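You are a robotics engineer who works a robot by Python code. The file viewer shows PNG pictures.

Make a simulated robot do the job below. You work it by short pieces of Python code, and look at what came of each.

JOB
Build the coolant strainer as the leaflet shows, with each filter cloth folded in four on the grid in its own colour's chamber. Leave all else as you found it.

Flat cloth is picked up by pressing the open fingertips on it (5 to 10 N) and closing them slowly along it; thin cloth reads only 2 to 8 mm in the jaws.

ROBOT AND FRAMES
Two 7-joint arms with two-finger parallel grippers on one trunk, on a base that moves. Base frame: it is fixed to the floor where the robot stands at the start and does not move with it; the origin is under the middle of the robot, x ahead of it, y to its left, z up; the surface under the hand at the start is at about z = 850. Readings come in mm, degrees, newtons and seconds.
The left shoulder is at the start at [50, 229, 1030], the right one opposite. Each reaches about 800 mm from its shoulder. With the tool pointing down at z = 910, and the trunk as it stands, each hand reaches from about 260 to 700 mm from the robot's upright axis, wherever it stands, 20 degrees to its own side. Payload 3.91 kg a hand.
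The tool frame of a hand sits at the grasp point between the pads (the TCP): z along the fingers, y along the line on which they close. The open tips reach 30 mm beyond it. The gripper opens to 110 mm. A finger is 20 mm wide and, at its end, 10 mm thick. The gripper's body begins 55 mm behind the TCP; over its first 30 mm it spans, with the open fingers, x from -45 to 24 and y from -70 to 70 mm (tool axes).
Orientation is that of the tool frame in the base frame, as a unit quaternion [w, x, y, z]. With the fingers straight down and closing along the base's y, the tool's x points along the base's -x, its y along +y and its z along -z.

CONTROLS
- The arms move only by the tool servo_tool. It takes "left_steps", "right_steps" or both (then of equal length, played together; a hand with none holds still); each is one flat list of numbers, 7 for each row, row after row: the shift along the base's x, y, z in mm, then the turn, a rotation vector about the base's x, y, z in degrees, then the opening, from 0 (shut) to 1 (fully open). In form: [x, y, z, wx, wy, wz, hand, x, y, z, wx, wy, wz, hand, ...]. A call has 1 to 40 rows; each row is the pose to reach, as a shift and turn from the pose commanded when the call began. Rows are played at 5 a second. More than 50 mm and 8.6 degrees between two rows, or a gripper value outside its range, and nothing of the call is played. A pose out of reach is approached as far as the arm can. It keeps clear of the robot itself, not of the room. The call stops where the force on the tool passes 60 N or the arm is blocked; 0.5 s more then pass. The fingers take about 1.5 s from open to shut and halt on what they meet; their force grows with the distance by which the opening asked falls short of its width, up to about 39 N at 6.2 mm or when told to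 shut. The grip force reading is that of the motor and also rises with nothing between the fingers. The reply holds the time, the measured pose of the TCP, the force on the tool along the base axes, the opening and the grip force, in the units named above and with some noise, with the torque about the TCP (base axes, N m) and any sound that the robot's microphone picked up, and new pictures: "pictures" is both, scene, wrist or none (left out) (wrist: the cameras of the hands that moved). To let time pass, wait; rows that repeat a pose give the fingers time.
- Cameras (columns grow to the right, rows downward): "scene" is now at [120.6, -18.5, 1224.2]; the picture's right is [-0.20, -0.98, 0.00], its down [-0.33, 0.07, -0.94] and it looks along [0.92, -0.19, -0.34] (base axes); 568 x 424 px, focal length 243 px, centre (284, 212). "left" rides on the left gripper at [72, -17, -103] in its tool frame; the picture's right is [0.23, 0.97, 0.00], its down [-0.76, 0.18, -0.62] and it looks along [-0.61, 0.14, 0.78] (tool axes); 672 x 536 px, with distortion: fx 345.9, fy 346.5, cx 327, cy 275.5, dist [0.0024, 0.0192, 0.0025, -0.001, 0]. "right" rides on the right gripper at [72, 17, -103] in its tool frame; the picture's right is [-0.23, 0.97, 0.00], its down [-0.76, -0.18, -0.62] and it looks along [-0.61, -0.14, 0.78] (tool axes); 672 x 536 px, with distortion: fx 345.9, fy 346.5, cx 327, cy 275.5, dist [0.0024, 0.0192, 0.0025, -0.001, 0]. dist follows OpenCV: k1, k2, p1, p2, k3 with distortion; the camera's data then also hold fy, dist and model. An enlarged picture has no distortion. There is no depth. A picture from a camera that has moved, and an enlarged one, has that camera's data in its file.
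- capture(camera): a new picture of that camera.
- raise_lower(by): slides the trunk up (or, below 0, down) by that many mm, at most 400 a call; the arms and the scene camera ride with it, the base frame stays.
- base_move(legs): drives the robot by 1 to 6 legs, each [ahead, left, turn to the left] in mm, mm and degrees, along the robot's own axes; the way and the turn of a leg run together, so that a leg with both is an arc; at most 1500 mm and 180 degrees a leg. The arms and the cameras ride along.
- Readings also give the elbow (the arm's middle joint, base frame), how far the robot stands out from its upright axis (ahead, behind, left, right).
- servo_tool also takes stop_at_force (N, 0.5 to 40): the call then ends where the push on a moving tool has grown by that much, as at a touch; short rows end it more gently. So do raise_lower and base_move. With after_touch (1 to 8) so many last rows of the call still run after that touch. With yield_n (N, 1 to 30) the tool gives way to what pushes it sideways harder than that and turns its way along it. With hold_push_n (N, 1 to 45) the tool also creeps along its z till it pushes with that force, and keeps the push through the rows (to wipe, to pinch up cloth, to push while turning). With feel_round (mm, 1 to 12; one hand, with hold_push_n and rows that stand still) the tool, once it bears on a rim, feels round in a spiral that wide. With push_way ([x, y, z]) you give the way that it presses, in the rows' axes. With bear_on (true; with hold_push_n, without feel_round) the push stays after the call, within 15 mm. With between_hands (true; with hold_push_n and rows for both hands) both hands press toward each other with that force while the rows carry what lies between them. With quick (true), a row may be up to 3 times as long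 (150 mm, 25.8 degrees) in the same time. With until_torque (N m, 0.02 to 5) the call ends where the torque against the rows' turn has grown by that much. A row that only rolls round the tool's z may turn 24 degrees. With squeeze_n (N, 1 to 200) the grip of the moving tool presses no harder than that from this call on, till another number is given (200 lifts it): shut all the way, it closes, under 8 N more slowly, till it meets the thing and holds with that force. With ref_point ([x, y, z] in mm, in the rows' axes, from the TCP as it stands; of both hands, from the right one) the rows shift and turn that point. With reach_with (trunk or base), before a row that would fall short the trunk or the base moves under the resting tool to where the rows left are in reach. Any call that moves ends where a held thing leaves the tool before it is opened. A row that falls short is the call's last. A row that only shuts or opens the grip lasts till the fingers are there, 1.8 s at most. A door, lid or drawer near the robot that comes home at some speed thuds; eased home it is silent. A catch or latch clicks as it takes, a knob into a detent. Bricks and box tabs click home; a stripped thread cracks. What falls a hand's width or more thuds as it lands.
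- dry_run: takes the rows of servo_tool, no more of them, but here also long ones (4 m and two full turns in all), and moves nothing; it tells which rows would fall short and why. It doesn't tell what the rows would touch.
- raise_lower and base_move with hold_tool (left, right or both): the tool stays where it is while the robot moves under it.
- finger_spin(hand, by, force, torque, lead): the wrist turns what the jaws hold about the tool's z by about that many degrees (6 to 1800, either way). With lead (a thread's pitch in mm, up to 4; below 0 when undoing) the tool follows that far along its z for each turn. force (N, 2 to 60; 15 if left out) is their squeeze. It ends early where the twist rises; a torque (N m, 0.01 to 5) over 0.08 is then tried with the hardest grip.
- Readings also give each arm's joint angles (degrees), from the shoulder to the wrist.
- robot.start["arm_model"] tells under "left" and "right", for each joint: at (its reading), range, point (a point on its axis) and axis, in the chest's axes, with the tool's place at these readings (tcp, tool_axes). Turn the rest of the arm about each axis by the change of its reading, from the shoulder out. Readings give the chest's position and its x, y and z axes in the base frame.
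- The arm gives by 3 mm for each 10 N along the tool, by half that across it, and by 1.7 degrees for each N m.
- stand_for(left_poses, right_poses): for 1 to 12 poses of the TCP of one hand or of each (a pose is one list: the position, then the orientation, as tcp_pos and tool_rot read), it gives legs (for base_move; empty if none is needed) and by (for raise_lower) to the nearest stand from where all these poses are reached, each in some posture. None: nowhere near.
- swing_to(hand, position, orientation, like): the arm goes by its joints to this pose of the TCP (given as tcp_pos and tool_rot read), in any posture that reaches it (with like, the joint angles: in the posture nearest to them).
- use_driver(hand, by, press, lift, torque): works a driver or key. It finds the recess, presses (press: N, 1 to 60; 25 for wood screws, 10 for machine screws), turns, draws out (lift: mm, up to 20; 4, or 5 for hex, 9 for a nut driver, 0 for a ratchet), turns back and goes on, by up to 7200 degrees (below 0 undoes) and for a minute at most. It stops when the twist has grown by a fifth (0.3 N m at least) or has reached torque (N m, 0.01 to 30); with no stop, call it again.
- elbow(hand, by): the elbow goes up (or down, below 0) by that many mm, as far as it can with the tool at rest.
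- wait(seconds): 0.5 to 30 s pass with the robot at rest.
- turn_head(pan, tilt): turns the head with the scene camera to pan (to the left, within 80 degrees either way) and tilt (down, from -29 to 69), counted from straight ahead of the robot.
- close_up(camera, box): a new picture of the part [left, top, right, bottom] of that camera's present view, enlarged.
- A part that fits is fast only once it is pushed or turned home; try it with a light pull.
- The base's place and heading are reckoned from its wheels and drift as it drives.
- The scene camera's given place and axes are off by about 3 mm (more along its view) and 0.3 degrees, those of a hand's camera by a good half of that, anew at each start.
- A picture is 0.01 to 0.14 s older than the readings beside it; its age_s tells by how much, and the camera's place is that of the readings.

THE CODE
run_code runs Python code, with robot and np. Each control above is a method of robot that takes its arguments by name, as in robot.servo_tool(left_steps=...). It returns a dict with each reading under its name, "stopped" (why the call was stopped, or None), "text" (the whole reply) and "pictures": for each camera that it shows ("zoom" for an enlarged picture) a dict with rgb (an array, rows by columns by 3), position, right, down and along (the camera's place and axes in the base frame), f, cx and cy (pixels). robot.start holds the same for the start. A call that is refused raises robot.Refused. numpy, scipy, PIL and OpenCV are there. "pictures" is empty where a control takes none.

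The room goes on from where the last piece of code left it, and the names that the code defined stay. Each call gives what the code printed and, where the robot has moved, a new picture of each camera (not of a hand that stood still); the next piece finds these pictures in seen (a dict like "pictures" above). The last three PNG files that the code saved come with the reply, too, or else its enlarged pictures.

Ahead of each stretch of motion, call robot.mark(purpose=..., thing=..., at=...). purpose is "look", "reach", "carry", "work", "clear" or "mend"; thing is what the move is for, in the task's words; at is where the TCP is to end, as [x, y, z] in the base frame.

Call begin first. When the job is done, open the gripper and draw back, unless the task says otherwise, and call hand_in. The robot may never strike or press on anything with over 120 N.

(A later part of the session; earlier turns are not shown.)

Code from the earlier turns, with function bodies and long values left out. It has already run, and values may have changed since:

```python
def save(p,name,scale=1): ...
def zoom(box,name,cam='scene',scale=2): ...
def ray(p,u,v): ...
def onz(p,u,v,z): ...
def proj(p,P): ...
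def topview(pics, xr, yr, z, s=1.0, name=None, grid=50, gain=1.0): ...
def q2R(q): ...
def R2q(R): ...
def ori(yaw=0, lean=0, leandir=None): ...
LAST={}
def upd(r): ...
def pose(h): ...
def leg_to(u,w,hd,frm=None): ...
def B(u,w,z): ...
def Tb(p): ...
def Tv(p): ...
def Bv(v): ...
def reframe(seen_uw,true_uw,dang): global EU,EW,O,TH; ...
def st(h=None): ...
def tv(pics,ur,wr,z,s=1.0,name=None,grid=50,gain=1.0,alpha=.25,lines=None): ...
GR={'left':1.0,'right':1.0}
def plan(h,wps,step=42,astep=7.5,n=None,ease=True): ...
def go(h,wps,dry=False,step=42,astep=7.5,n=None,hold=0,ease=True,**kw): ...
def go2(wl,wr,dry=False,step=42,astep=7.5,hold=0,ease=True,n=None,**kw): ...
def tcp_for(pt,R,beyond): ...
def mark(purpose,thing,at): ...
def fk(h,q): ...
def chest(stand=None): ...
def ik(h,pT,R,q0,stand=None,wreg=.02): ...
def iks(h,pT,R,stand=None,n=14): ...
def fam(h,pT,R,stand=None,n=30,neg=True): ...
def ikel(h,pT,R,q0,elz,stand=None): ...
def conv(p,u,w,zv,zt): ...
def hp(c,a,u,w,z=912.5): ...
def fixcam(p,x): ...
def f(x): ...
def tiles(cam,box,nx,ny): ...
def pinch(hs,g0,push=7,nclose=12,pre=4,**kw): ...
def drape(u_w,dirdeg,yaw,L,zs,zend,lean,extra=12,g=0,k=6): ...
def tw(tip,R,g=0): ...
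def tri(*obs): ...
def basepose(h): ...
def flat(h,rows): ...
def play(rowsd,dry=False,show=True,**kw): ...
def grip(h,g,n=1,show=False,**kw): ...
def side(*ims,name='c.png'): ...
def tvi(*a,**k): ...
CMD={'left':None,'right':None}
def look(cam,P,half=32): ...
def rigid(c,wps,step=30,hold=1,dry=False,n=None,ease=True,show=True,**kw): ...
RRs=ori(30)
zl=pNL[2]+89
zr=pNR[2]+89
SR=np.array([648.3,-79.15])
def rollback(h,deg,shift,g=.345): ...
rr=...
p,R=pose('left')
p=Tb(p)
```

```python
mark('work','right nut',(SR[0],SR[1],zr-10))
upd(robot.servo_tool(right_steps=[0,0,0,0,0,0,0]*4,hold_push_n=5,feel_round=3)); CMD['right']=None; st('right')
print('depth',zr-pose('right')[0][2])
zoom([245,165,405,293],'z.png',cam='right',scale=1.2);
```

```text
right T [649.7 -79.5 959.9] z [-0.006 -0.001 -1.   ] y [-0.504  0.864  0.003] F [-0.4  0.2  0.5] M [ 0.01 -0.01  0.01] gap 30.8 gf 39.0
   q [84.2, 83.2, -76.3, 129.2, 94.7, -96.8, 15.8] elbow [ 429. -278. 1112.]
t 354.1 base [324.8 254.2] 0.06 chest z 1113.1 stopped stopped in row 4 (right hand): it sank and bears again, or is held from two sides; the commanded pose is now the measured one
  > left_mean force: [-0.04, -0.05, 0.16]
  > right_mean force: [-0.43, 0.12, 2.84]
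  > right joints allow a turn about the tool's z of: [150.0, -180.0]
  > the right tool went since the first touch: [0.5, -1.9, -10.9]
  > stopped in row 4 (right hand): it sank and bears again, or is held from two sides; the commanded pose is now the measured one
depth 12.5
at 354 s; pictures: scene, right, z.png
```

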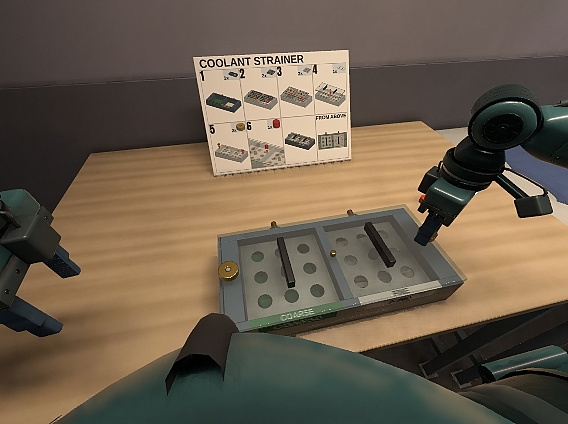

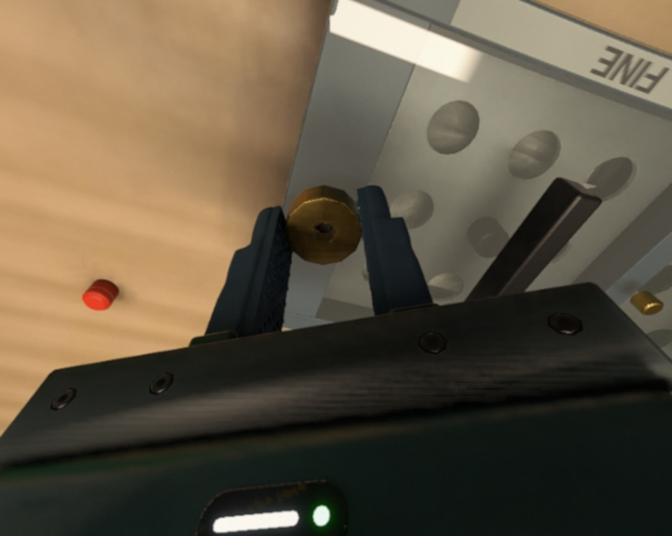

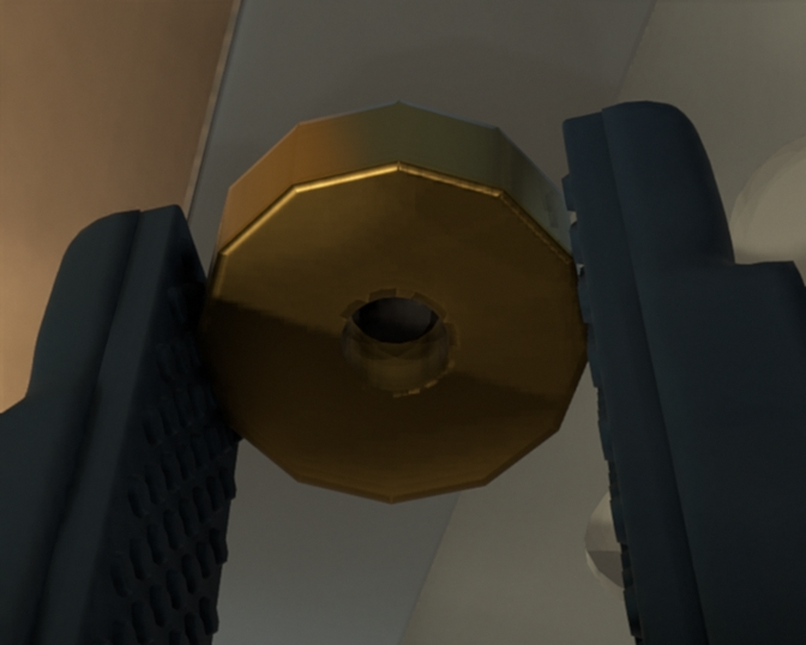

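```python
rows=[]
for a in [0,0,-10,-30,-50,-70,-90,-110,-125,-130,-130]: rows+=[0,0,0,0,0,a,0]
z0=pose('right')[0][2]
upd(robot.servo_tool(right_steps=[float(x) for x in rows],hold_push_n=4)); CMD['right']=None; st('right')
print('advance',z0-pose('right')[0][2])
```

```text
right T [649.8 -79.2 959.4] z [-0.     0.003 -1.   ] y [ 0.985 -0.174 -0.001] F [-0.6 -0.6  2.1] M [-0.04  0.01  0.04] gap 30.8 gf 38.7
   q [79.4, 83.3, -71.4, 129.4, 94.3, -96.8, 145.9] elbow [ 430. -279. 1113.]
t 356.5 base [324.8 254.2] 0.06 chest z 1113.2 stopped None
  > right joints allow a turn about the tool's z of: [20.0, -310.0]
advance 0.5
at 357 s; pictures: scene, right
```

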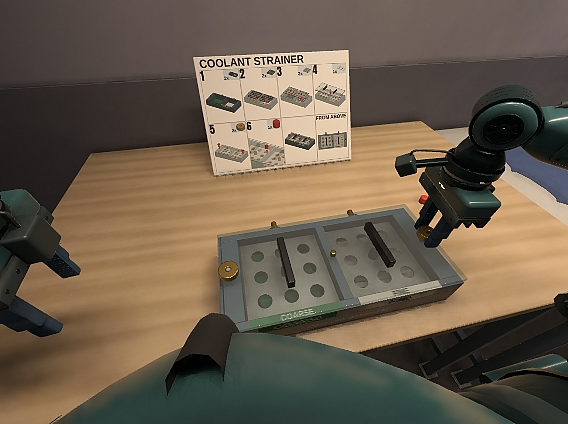

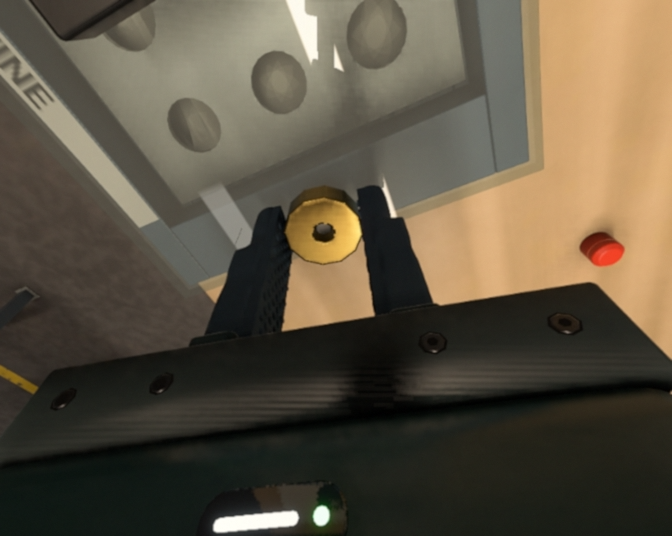

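```python
rollback('right',170,[0,0,2.2],g=.36)
for i in range(2):
    r=upd(robot.finger_spin(hand='right',by=1800 if i==0 else 800,lead=1.25,force=15,torque=.5)); st('right')
    print('tips z',pose('right')[0][2]-30)
    if r['stopped'] or pose('right')[0][2]-30<924.5: break
zoom([245,165,405,293],'z.png',cam='right',scale=1.2);
```

```text
right T [650.2 -80.8 960.3] z [-0.003 -0.    -1.   ] y [-0.941  0.338  0.003] F [ 0.1  0.5 -0.3] M [0.03 0.   0.01] gap 39.8 gf 0.1
   q [74.5, 82.9, -66.6, 129.1, 93.8, -97.6, -24.4] elbow [ 432. -281. 1110.]
t 359.4 base [324.8 254.2] 0.06 chest z 1117.0 stopped None
  > right joints allow a turn about the tool's z of: [190.0, -140.0]
right T [650.  -79.3 958.4] z [-0.008 -0.002 -1.   ] y [-0.263  0.965 -0.   ] F [0.2 0.6 0.1] M [0.01 0.01 0.02] gap 48.0 gf 0.0
   q [45.0, 78.7, -34.7, 129.2, 90.8, -103.9, 31.0] elbow [ 438. -278. 1078.]
t 433.8 base [324.8 254.2] 0.06 chest z 1117.0 stopped it turns too hard, or the strokes slip, at about 0.39 N m
  > left_mean force: [0.33, 0.15, -0.12]
  > right_mean force: [0.0, 0.05, 0.31]
  > fingers rolled: 674.0
  > strokes: 10
  > stopped: it turns too hard, or the strokes slip, at about 0.39 N m
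tips z 928.4
at 434 s; pictures: scene, right, z.png
```

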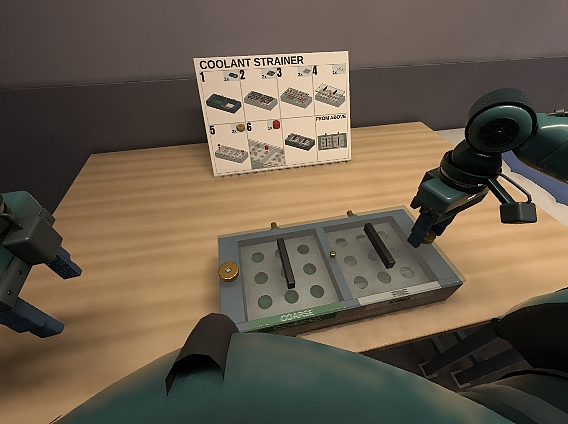

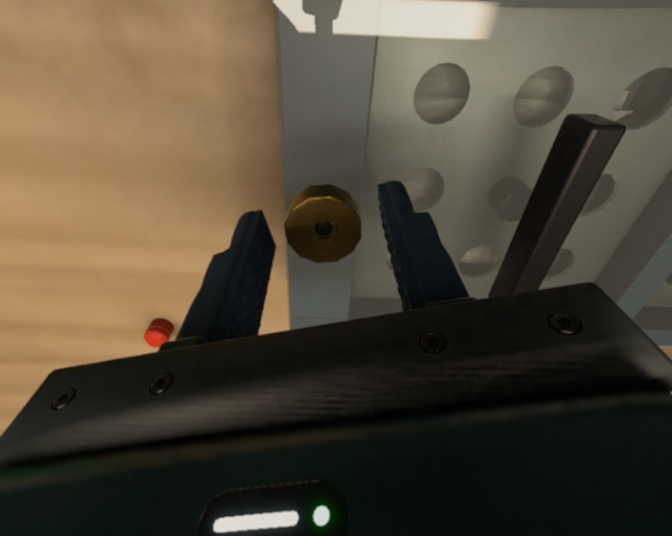

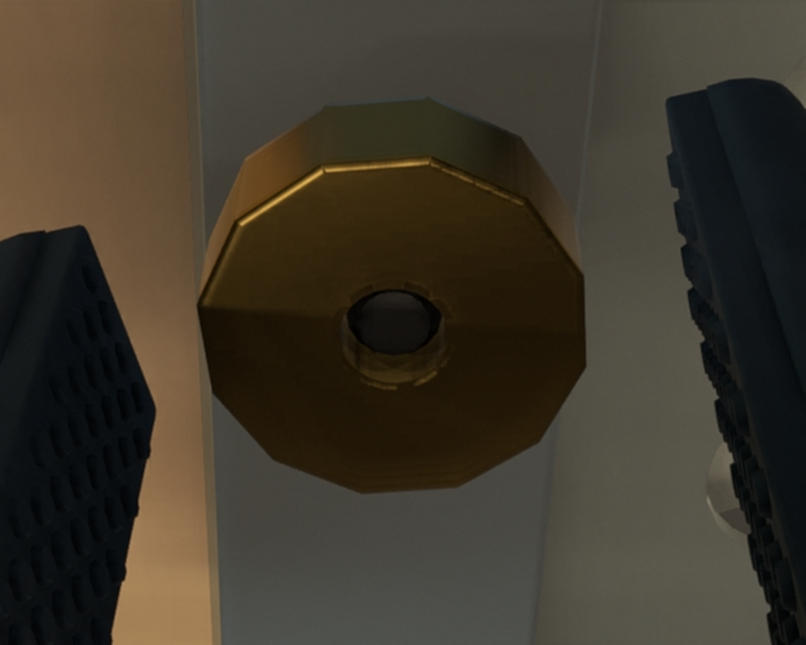

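```python
print(LAST['text'].split('head pan')[1])
za=zoom([400,215,480,300],'s1.png')
zb=zoom([330,270,480,325],'s2.png')
zc=zoom([210,285,330,340],'s3.png')
```

```text
, tilt: [-11.9, 44.9]
fingers rolled: 674.0
strokes: 10
stopped: it turns too hard, or the strokes slip, at about 0.39 N m
at 434 s; pictures: s1.png, s2.png, s3.png
```

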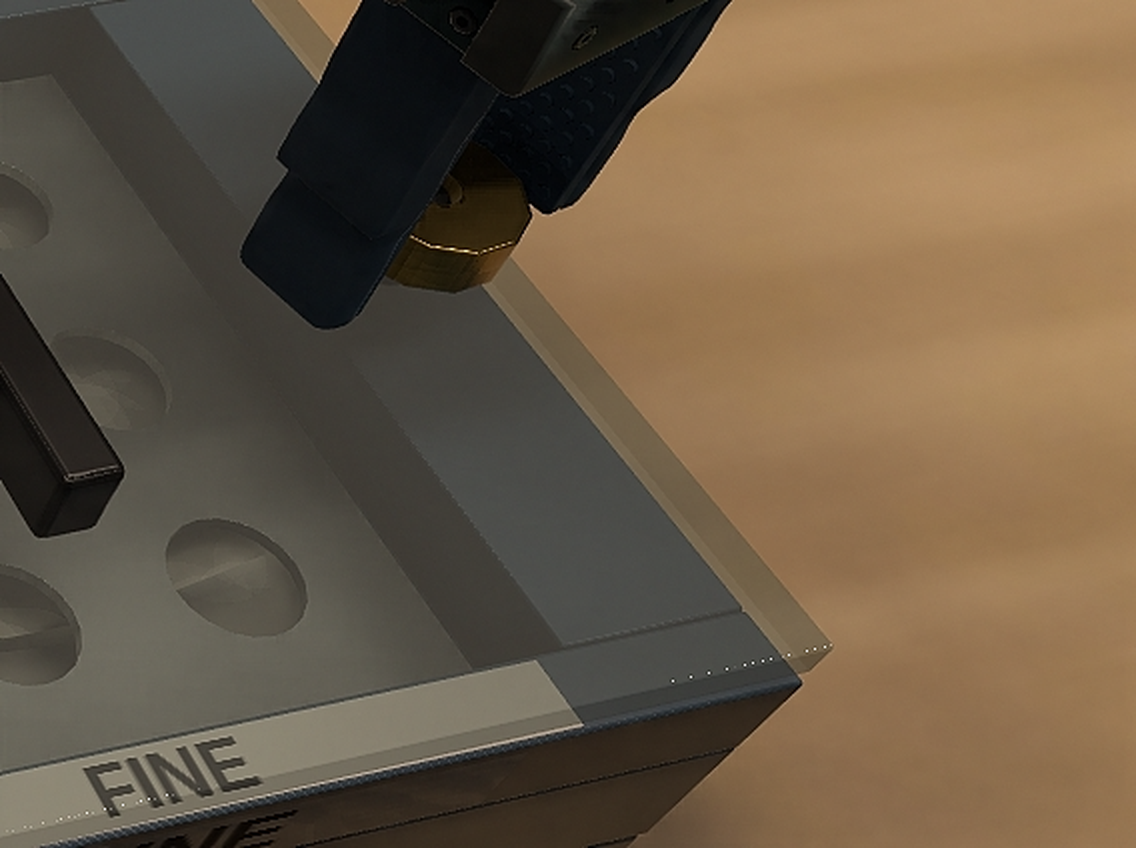

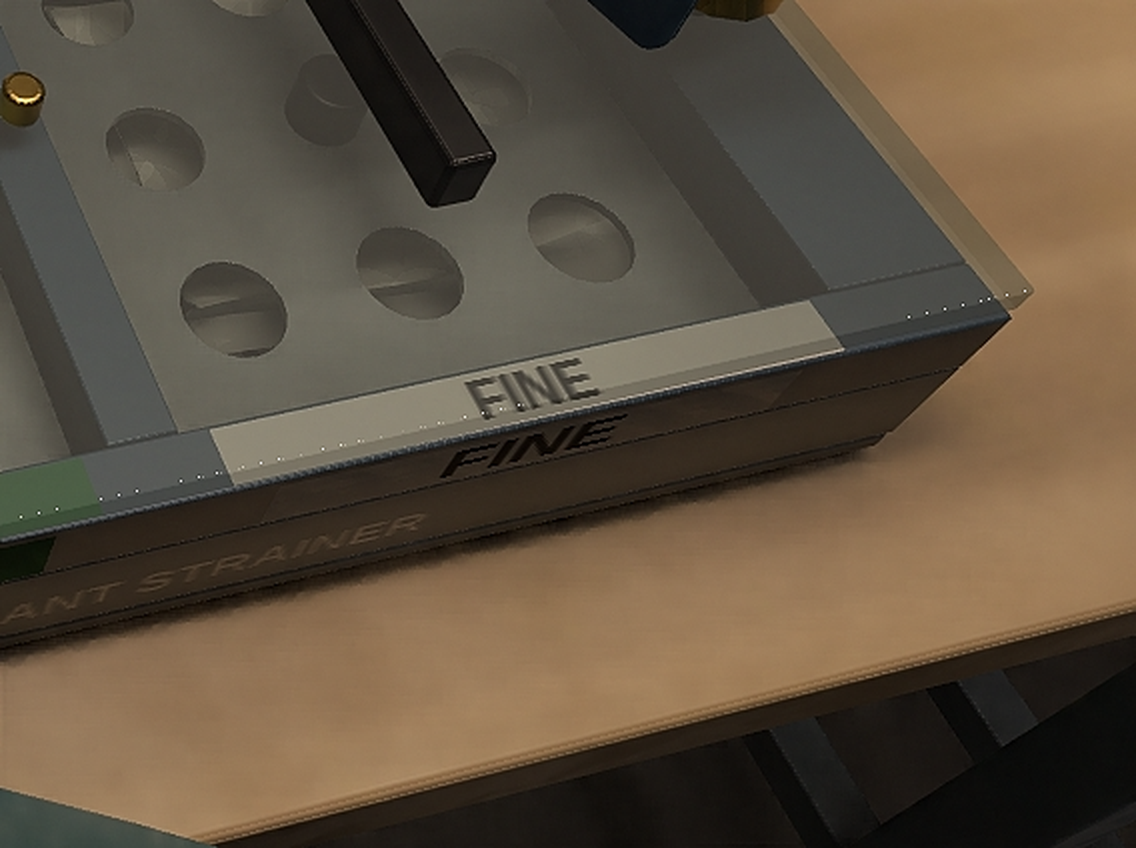

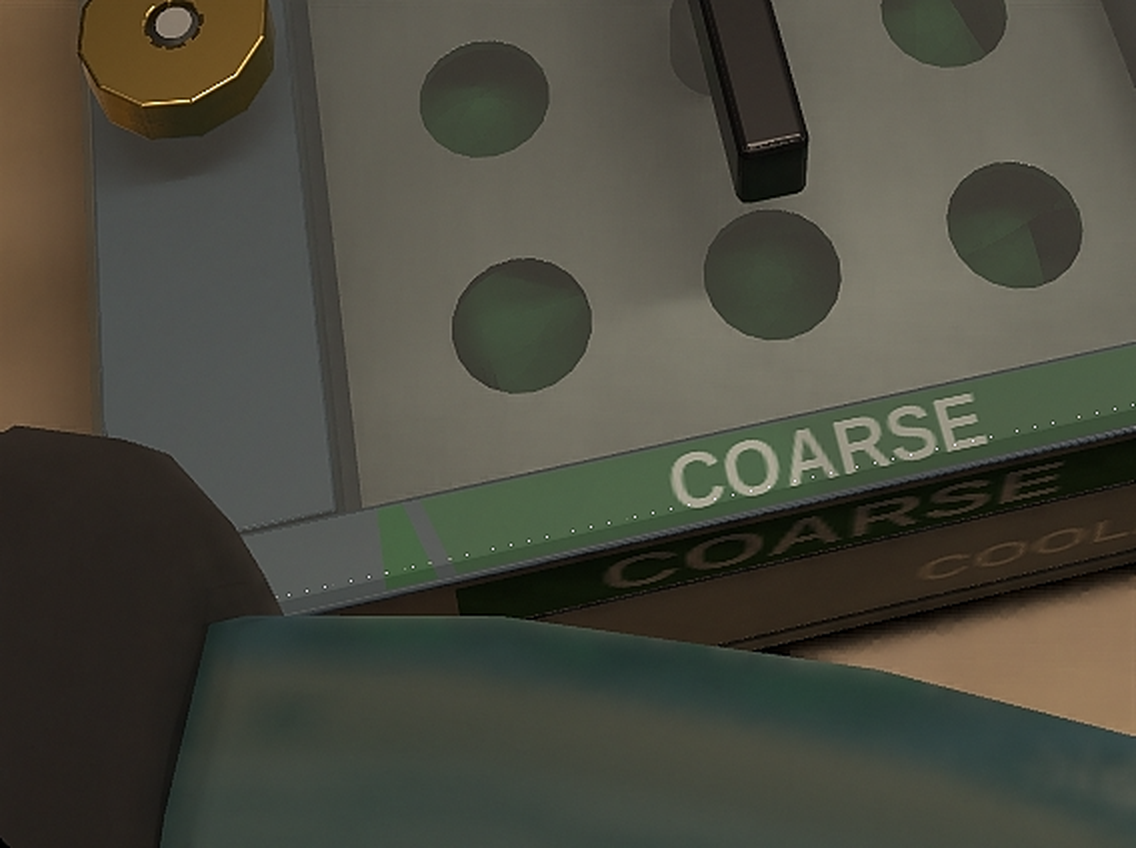

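```python
ims=[]
for (u,w) in [(560,-97),(740,-97),(740,293)]:
    Z=look('scene',(u,w,917),22)
    ims.append(tvi([Z],(u-15,u+15),(w-15,w+15),914,14,grid=5,gain=1.5,alpha=.12))
side(*ims)
print(Tb(Z['position']))
ZR=look('right',(650,-79,938),70)
tv([ZR],(625,675),(-104,-54),940,14,'d.png',grid=5,gain=1.5,alpha=.12); print(Tb(ZR['position']))
ZS=look('scene',(650,98,930),16); ZS2=look('scene',(650,275,935),22)
side(tvi([ZS],(635,665),(83,113),922,14,grid=5,gain=1.3,alpha=.12),tvi([ZS2],(630,670),(255,295),938.8,10.5,grid=5,gain=1.3,alpha=.12),name='e.png')
```

```text
[ 427.54896094  234.31006886 1273.78082267]
[ 576.5251658  -81.813841  1062.1      ]
at 434 s; pictures: c.png, d.png, e.png
```

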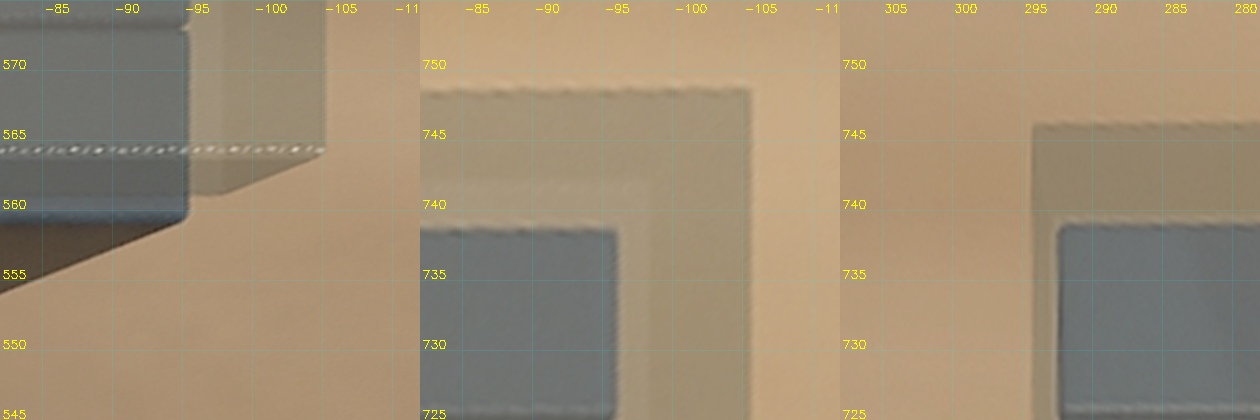

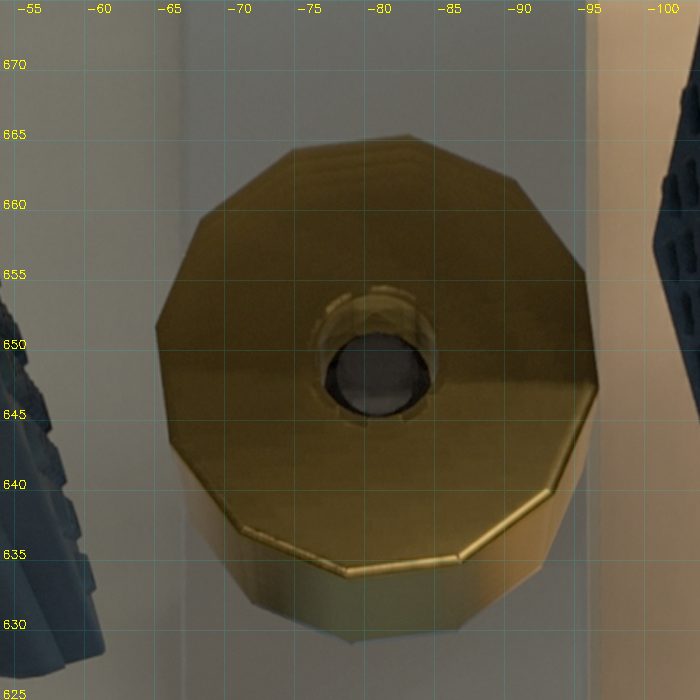

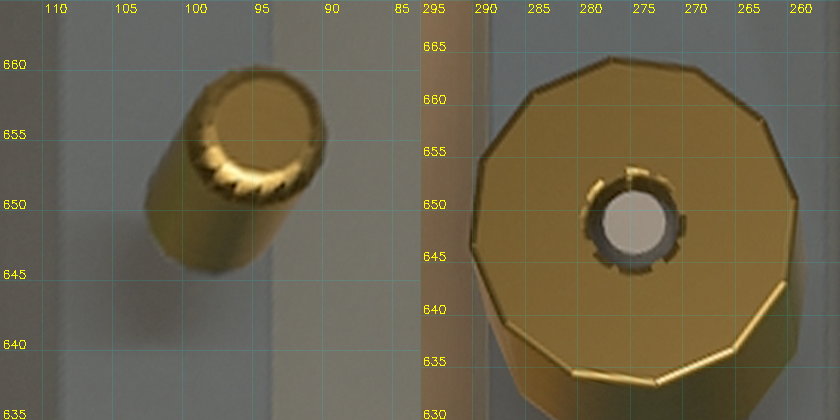

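```python
TS=tiles('scene',[210,200,480,340],3,2)
tv(TS,(560,740),(-100,290),896,3,'h.png',grid=20,gain=1.4,alpha=.15)
TR=tiles('right',[280,0,672,320],2,2)
tv(TR,(560,740),(-100,100),896,4.5,'g.png',grid=10,gain=1.4,alpha=.15);
```

```text
at 434 s; pictures: h.png, g.png
```

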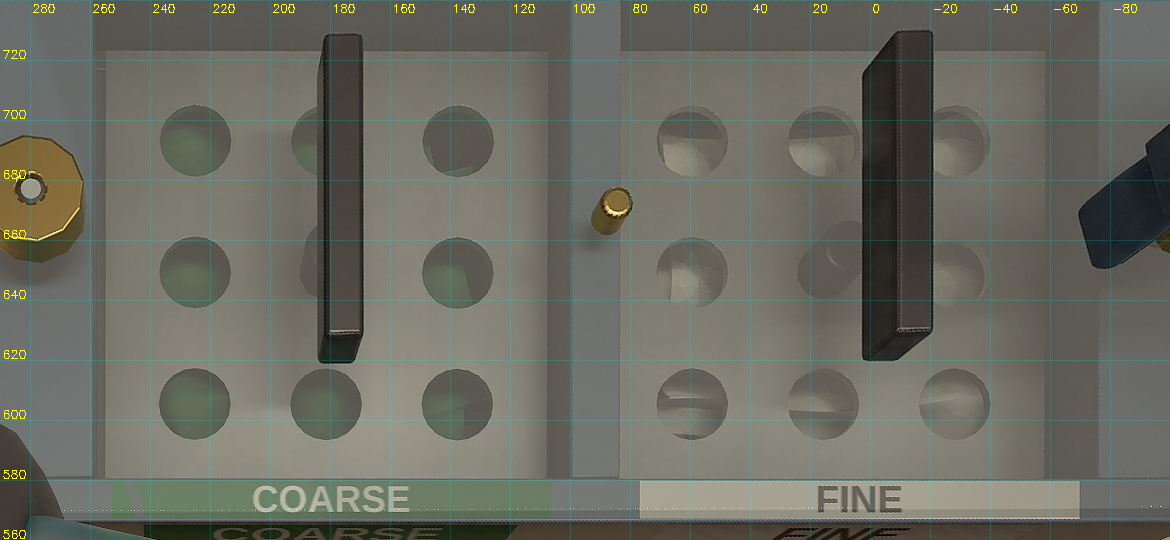

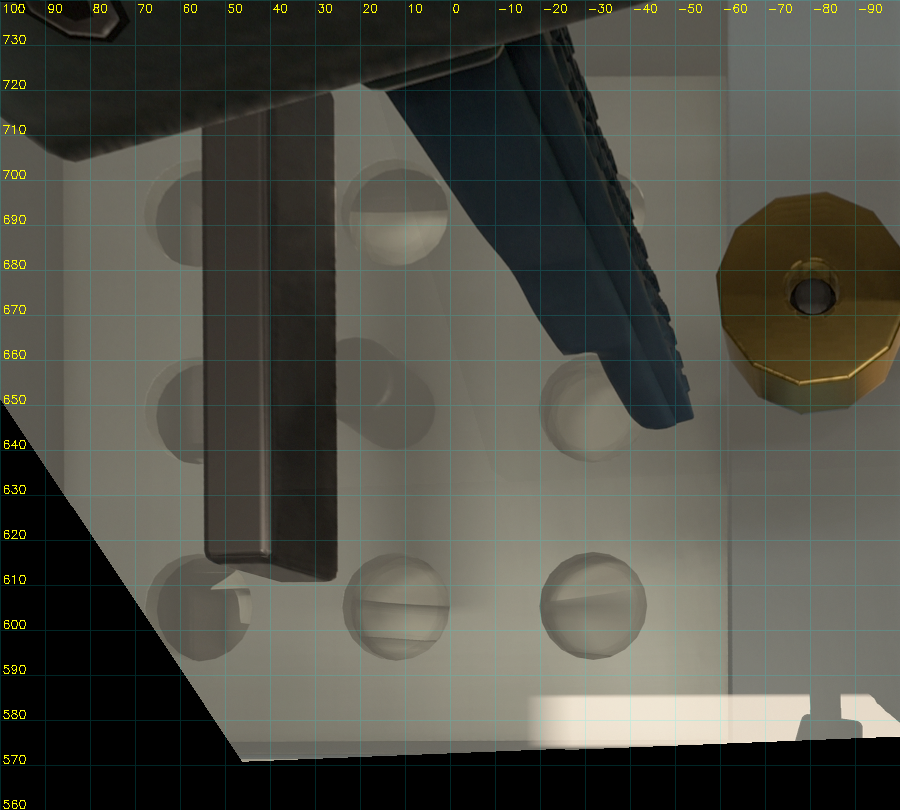

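```python
def corners(name='c.png'):
    ims=[]
    for (u,w) in [(560,-97),(740,-97),(740,293)]:
        Z=look('scene',(u,w,917),22)
        ims.append(tvi([Z],(u-15,u+15),(w-15,w+15),914,14,grid=5,gain=1.5,alpha=.12))
    side(*ims,name=name)
Ry=ori(-105); PN=np.array([649.2,274.2,956.5])
mark('mend','left nut',PN)
go('left',[(PN+[-2,25,45],Ry,.45),(PN+[0,0,22],Ry,.42),(PN,Ry,.42)],step=30,hold=1,show=False)
grip('left',0,show=True,squeeze_n=200)
rows=[]
A=[3,8,14,22,30,38,46,54,62,70,78,86,94,102,110,118,126,134,140,140]
for a in A: rows+=[0,0,a/360*1.25,0,0,a,0]
upd(robot.servo_tool(left_steps=[float(x) for x in rows])); CMD['left']=None; st('left')
corners()
zoom([250,160,410,288],'z.png',cam='left',scale=1.2);
```

```text
left T [650.3 274.8 956.3] z [ 0.003  0.    -1.   ] y [ 0.967 -0.256  0.003] F [ 3.  -0.8  0.1] M [-0.02 -0.06  0.03] gap 28.5 gf 39.2
   q [89.8, 20.6, -83.3, 118.8, 92.9, -95.9, -6.3] elbow [ 673.  574. 1114.]
t 436.9 base [324.8 254.2] 0.06 chest z 1113.7 stopped None
  > left_mean force: [1.06, -0.54, 0.04]
  > right_mean force: [0.08, -0.11, -0.05]
  > left joints allow a turn about the tool's z of: [160.0, -180.0]
left T [649.1 273.1 956.9] z [ 0.001 -0.006 -1.   ] y [-0.557  0.83  -0.006] F [-0.2 -6.2 -0.1] M [-0.05  0.06 -0.8 ] gap 29.1 gf 39.1
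   q [90.9, 20.9, -85.2, 119.1, 93.1, -93.7, 132.4] elbow [ 675.  572. 1126.]
t 441.2 base [324.7 254.2] 0.06 chest z 1119.2 stopped None
  > left joints allow a turn about the tool's z of: [300.0, -40.0]
at 441 s; pictures: scene, left, c.png, z.png
```

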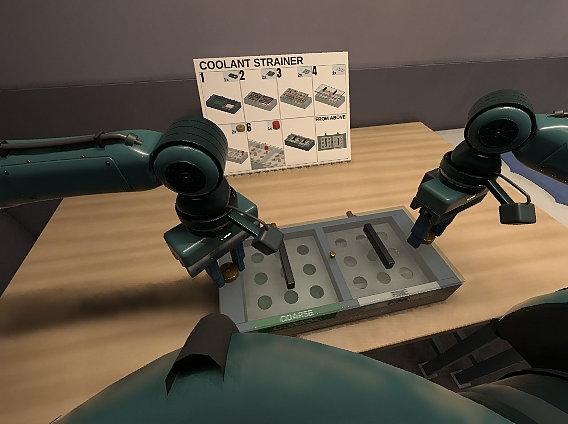

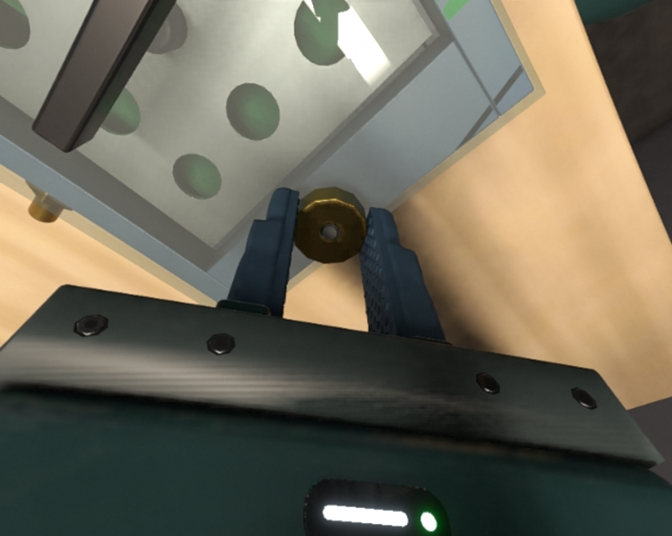

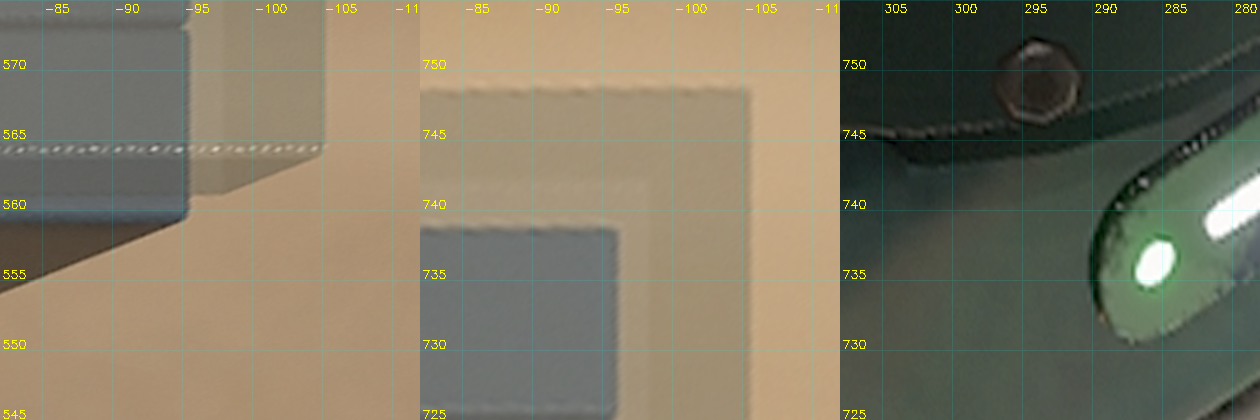

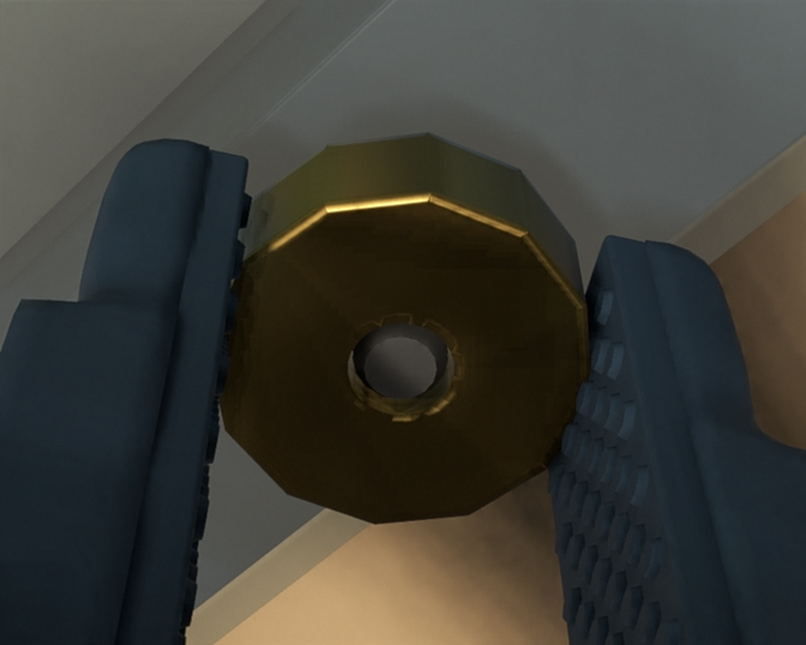

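```python
print(LAST['text'])
ZL=look('left',(650,275,938),70)
tv([ZL],(625,675),(250,300),938.8,14,'d.png',grid=5,gain=1.6,alpha=.12); print(Tb(ZL['position']))
Z=look('scene',(650,275,935),22)
tv([Z],(625,675),(250,300),938.8,14,'e.png',grid=5,gain=1.6,alpha=.12);
```

```text
time: 441.2
left_tcp_pos: [691.8, 31.1, 956.9]
left_tool_rot: [-0.001, -0.121, 0.993, -0.003]
left_force: [-2.3, -5.8, -0.1]
left_moment: [-0.03, 0.07, -0.8]
left_finger_gap: 29.1
left_grip_force: 39.1
left_joint angles: [90.9, 20.9, -85.2, 119.1, 93.1, -93.7, 132.4]
left_elbow: [817.7, 303.2, 1126.0]
right_tcp_pos: [572.0, -300.9, 958.2]
right_tool_rot: [-0.004, 0.041, 0.999, 0.0]
right_force: [0.3, 0.0, 0.6]
right_moment: [0.01, -0.02, 0.02]
right_finger_gap: 48.0
right_grip_force: 0.0
right_joint angles: [44.8, 78.8, -34.8, 129.3, 90.6, -103.6, 31.0]
right_elbow: [305.6, -411.9, 1077.2]
left joints allow a turn about the tool's z of: [300.0, -40.0]
trunk travel left (down, up): [-337.0, 166.0]
robot x, y, heading: [380.4, 124.1, -19.9]
stands out: [399.0, 295.0, 374.0, 600.0]
chest position: [380.9, 123.9, 1119.2]
chest axes: [[0.9388, -0.3444, 0.0], [0.3444, 0.9388, 0.0006], [-0.0002, -0.0005, 1.0]]
head pan, tilt: [-11.9, 44.9]
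[ 597.64666356  219.17641189 1060.4       ]
at 441 s; pictures: d.png, e.png
```

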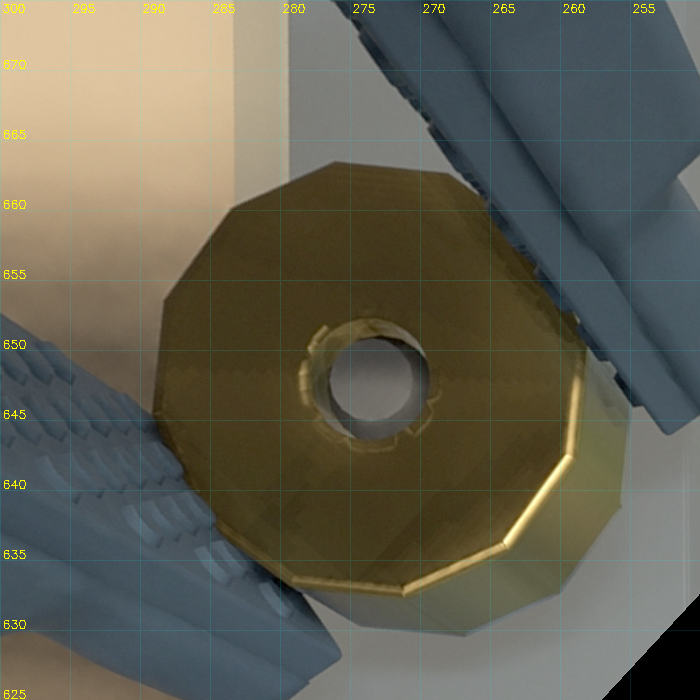

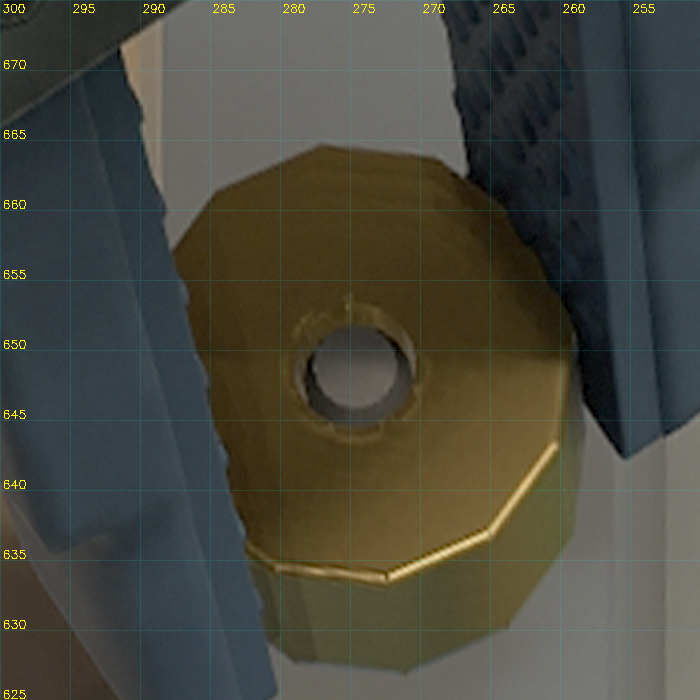

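```python
grip('left',.38,show=True)
import glob,os
fs=sorted(glob.glob('*.png'),key=os.path.getmtime); print(len(fs)); print(fs[-110:])
```

```text
left T [649.4 275.9 956.4] z [ 0.001 -0.006 -1.   ] y [-0.555  0.832 -0.006] F [-0.1 -0.1  0.4] M [0.04 0.   0.01] gap 42.0 gf 0.0
   q [90.9, 20.9, -85.2, 119.1, 93.1, -93.8, 132.3] elbow [ 675.  572. 1126.]
t 442.1 base [324.8 254.3] 0.06 chest z 1119.2 stopped None
  > left_mean force: [-0.12, -0.41, 0.35]
  > right_mean force: [0.36, 0.13, -0.09]
  > left joints allow a turn about the tool's z of: [300.0, -40.0]
26
['leaf.png', 'l1.png', 'l2.png', 'l3.png', 'l4.png', 'r.png', 'l.png', 'top.png', 'floor.png', 'n.png', 'h3.png', 'lid.png', 'f.png', 'a.png', 'h2.png', 't.png', 's.png', 's1.png', 's2.png', 's3.png', 'h.png', 'g.png', 'c.png', 'z.png', 'd.png', 'e.png']
at 442 s; pictures: scene, left
```

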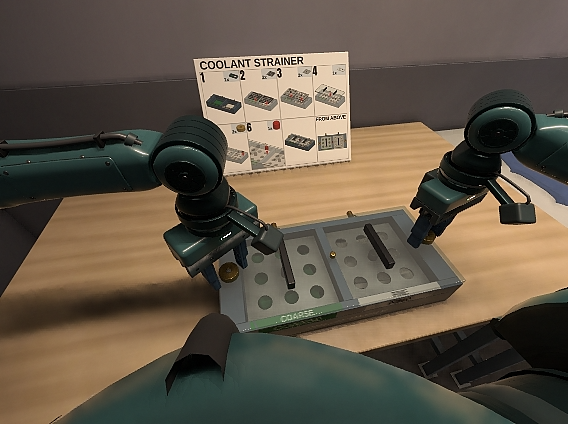

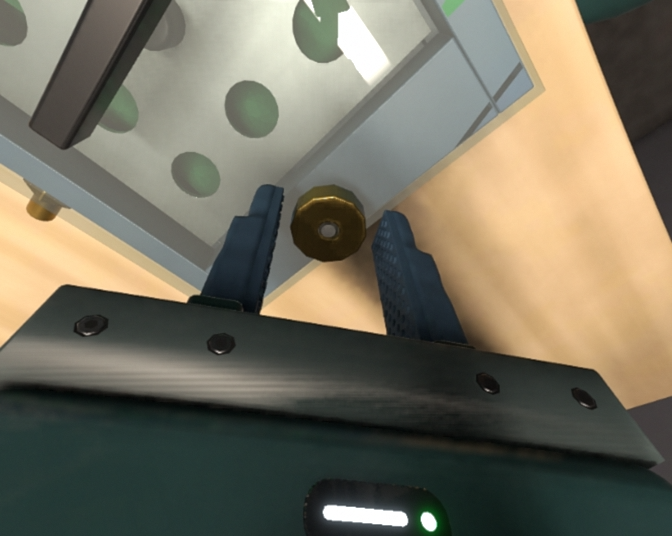

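```python
def nutview(h,P,name='d.png'):
    Z=look(h,P,70); return tvi([Z],(P[0]-22,P[0]+22),(P[1]-22,P[1]+22),P[2],12,grid=5,gain=1.6,alpha=.12)
def turn(h,deg,step=8,lead=1.25,show=True,**kw):
    """deg>0: counter-clockwise from above (undo)"""
    sg=np.sign(deg); A=[min(3,abs(deg))]
    while A[-1]<abs(deg): A.append(min(abs(deg),A[-1]+min(step,A[-1]+2)))
    rows=[]
    for a in A+[A[-1]]: rows+=[0,0,sg*a/360*lead,0,0,sg*a,GR[h]]
    r=upd(robot.servo_tool(**{h+'_steps':[float(x) for x in rows]},**kw)); CMD[h]=None
    if show: st(h)
    return r
mark('mend','right nut',(650,-79.3,958.4))
a=nutview('right',(650,-81,940.5))
grip('right',0,show=True,squeeze_n=200)
turn('right',135)
side(a,nutview('right',(650,-81,941)),name='d.png'); corners()
```

```text
right T [650.  -79.4 958.3] z [-0.008 -0.002 -1.   ] y [-0.263  0.965 -0.   ] F [ 0.7  1.  -0.1] M [-0.01 -0.04  0.02] gap 28.9 gf 39.5
   q [44.8, 78.8, -34.8, 129.3, 90.6, -103.6, 31.0] elbow [ 437. -275. 1077.]
t 442.9 base [324.8 254.2] 0.06 chest z 1119.2 stopped None
  > left_mean force: [-0.19, 0.1, 0.04]
  > right_mean force: [0.28, 0.02, -0.18]
  > right joints allow a turn about the tool's z of: [140.0, -200.0]
right T [649.8 -79.4 958.8] z [ 0.01  -0.005 -1.   ] y [-0.495 -0.869 -0.001] F [-0.   0.6  0.5] M [ 0.03 -0.01 -0.17] gap 28.9 gf 38.9
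   q [43.3, 79.3, -33.3, 129.9, 90.1, -102.9, -103.8] elbow [ 432. -279. 1079.]
t 447.0 base [324.8 254.2] 0.06 chest z 1119.2 stopped None
  > right joints allow a turn about the tool's z of: [270.0, -60.0]
at 447 s; pictures: scene, right, d.png, c.png
```

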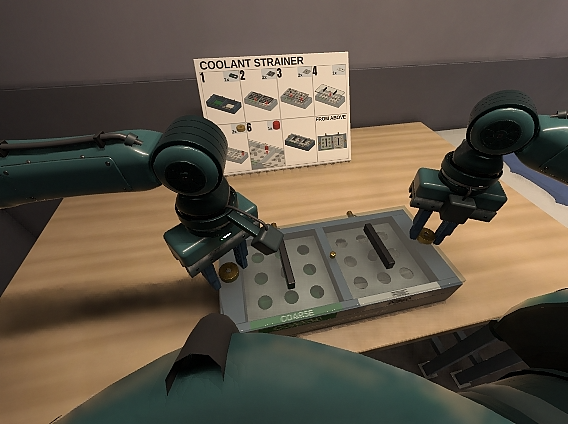

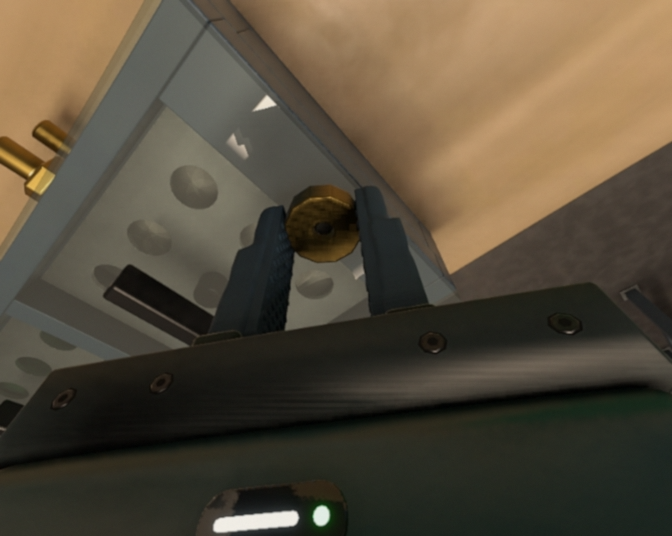

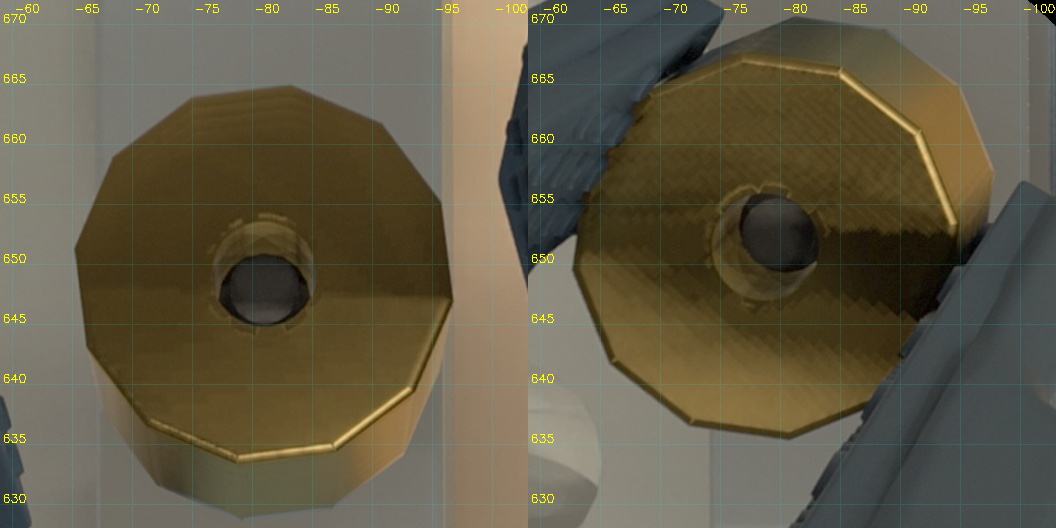

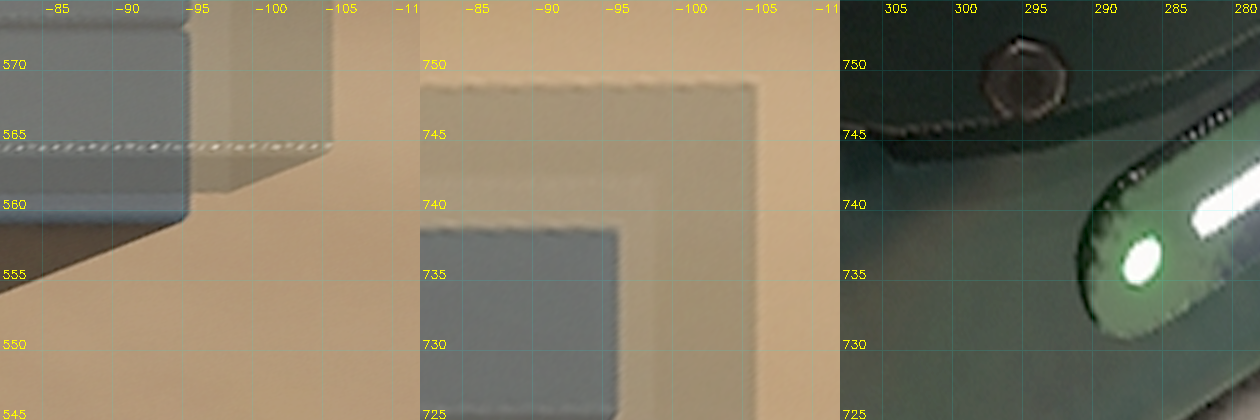

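```python
def reroll(h,deg,g=.37,dz=0):
    grip(h,g)
    n=int(np.ceil(abs(deg)/23)); r=[0,0,dz,0,0,0,g] if dz else []
    for a in np.linspace(0,deg,n+1)[1:]: r+=[0,0,dz,0,0,a,g]
    upd(robot.servo_tool(**{h+'_steps':[float(x) for x in r]})); CMD[h]=None
reroll('right',-180)
grip('right',0)
turn('right',180,step=14)
corners()
```

```text
right T [650.2 -80.2 958.7] z [ 0.012 -0.001 -1.   ] y [-0.492 -0.871 -0.005] F [-0.8  0.5 -3.2] M [-0.02 -0.03 -0.04] gap 28.8 gf 38.7
   q [43.0, 79.5, -32.9, 130.0, 90.3, -102.5, -104.3] elbow [ 430. -276. 1080.]
t 453.8 base [324.8 254.2] 0.06 chest z 1119.6 stopped None
  > right joints allow a turn about the tool's z of: [270.0, -60.0]
at 454 s; pictures: scene, c.png
```

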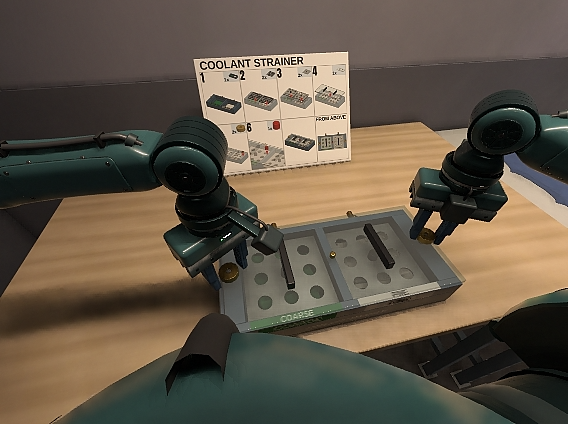

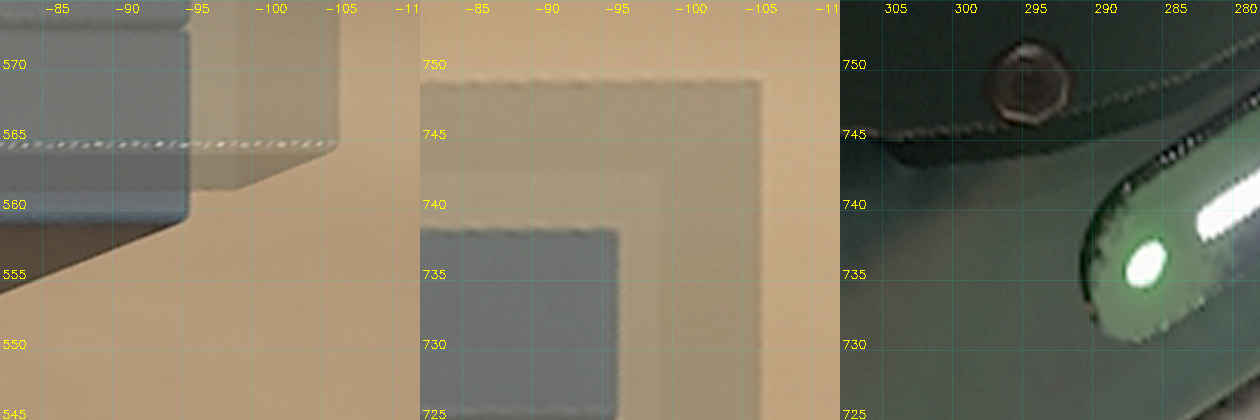

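```python
mark('mend','left nut',PN)
rr=[0,-1,0,0,0,0,.38]; d=Bv([0,-1,0]); rr=[d[0],d[1],0,0,0,0,.38]
for a in np.linspace(0,-160,8)[1:]: rr+=[d[0],d[1],0,0,0,a,.38]
upd(robot.servo_tool(left_steps=[float(x) for x in rr]))
grip('left',0,show=True)
turn('left',150,step=7,until_torque=.75)
side(nutview('left',(649,274,939)),name='d.png'); corners()
```

```text
left T [650.1 274.4 956.9] z [-0.002 -0.001 -1.   ] y [ 0.82  -0.572 -0.001] F [-0.   1.6  0.6] M [0.02 0.14 0.01] gap 30.8 gf 39.4
   q [87.6, 20.4, -82.4, 118.7, 91.4, -96.9, -26.6] elbow [ 673.  570. 1111.]
t 456.6 base [324.8 254.3] 0.06 chest z 1118.7 stopped None
  > left_mean force: [0.43, 0.18, 0.27]
  > right_mean force: [-0.35, 0.56, -3.36]
  > left joints allow a turn about the tool's z of: [140.0, -200.0]
left T [649.5 274.3 956.3] z [-0.003  0.001 -1.   ] y [-0.424  0.905  0.002] F [ 0.4 -0.1 -3.2] M [-0.02 -0.02 -0.02] gap 28.8 gf 39.5
   q [90.0, 20.5, -84.9, 118.7, 92.5, -94.5, 123.6] elbow [ 672.  572. 1121.]
t 461.9 base [324.8 254.3] 0.06 chest z 1122.0 stopped None
  > left joints allow a turn about the tool's z of: [290.0, -50.0]
at 462 s; pictures: scene, left, d.png, c.png
```

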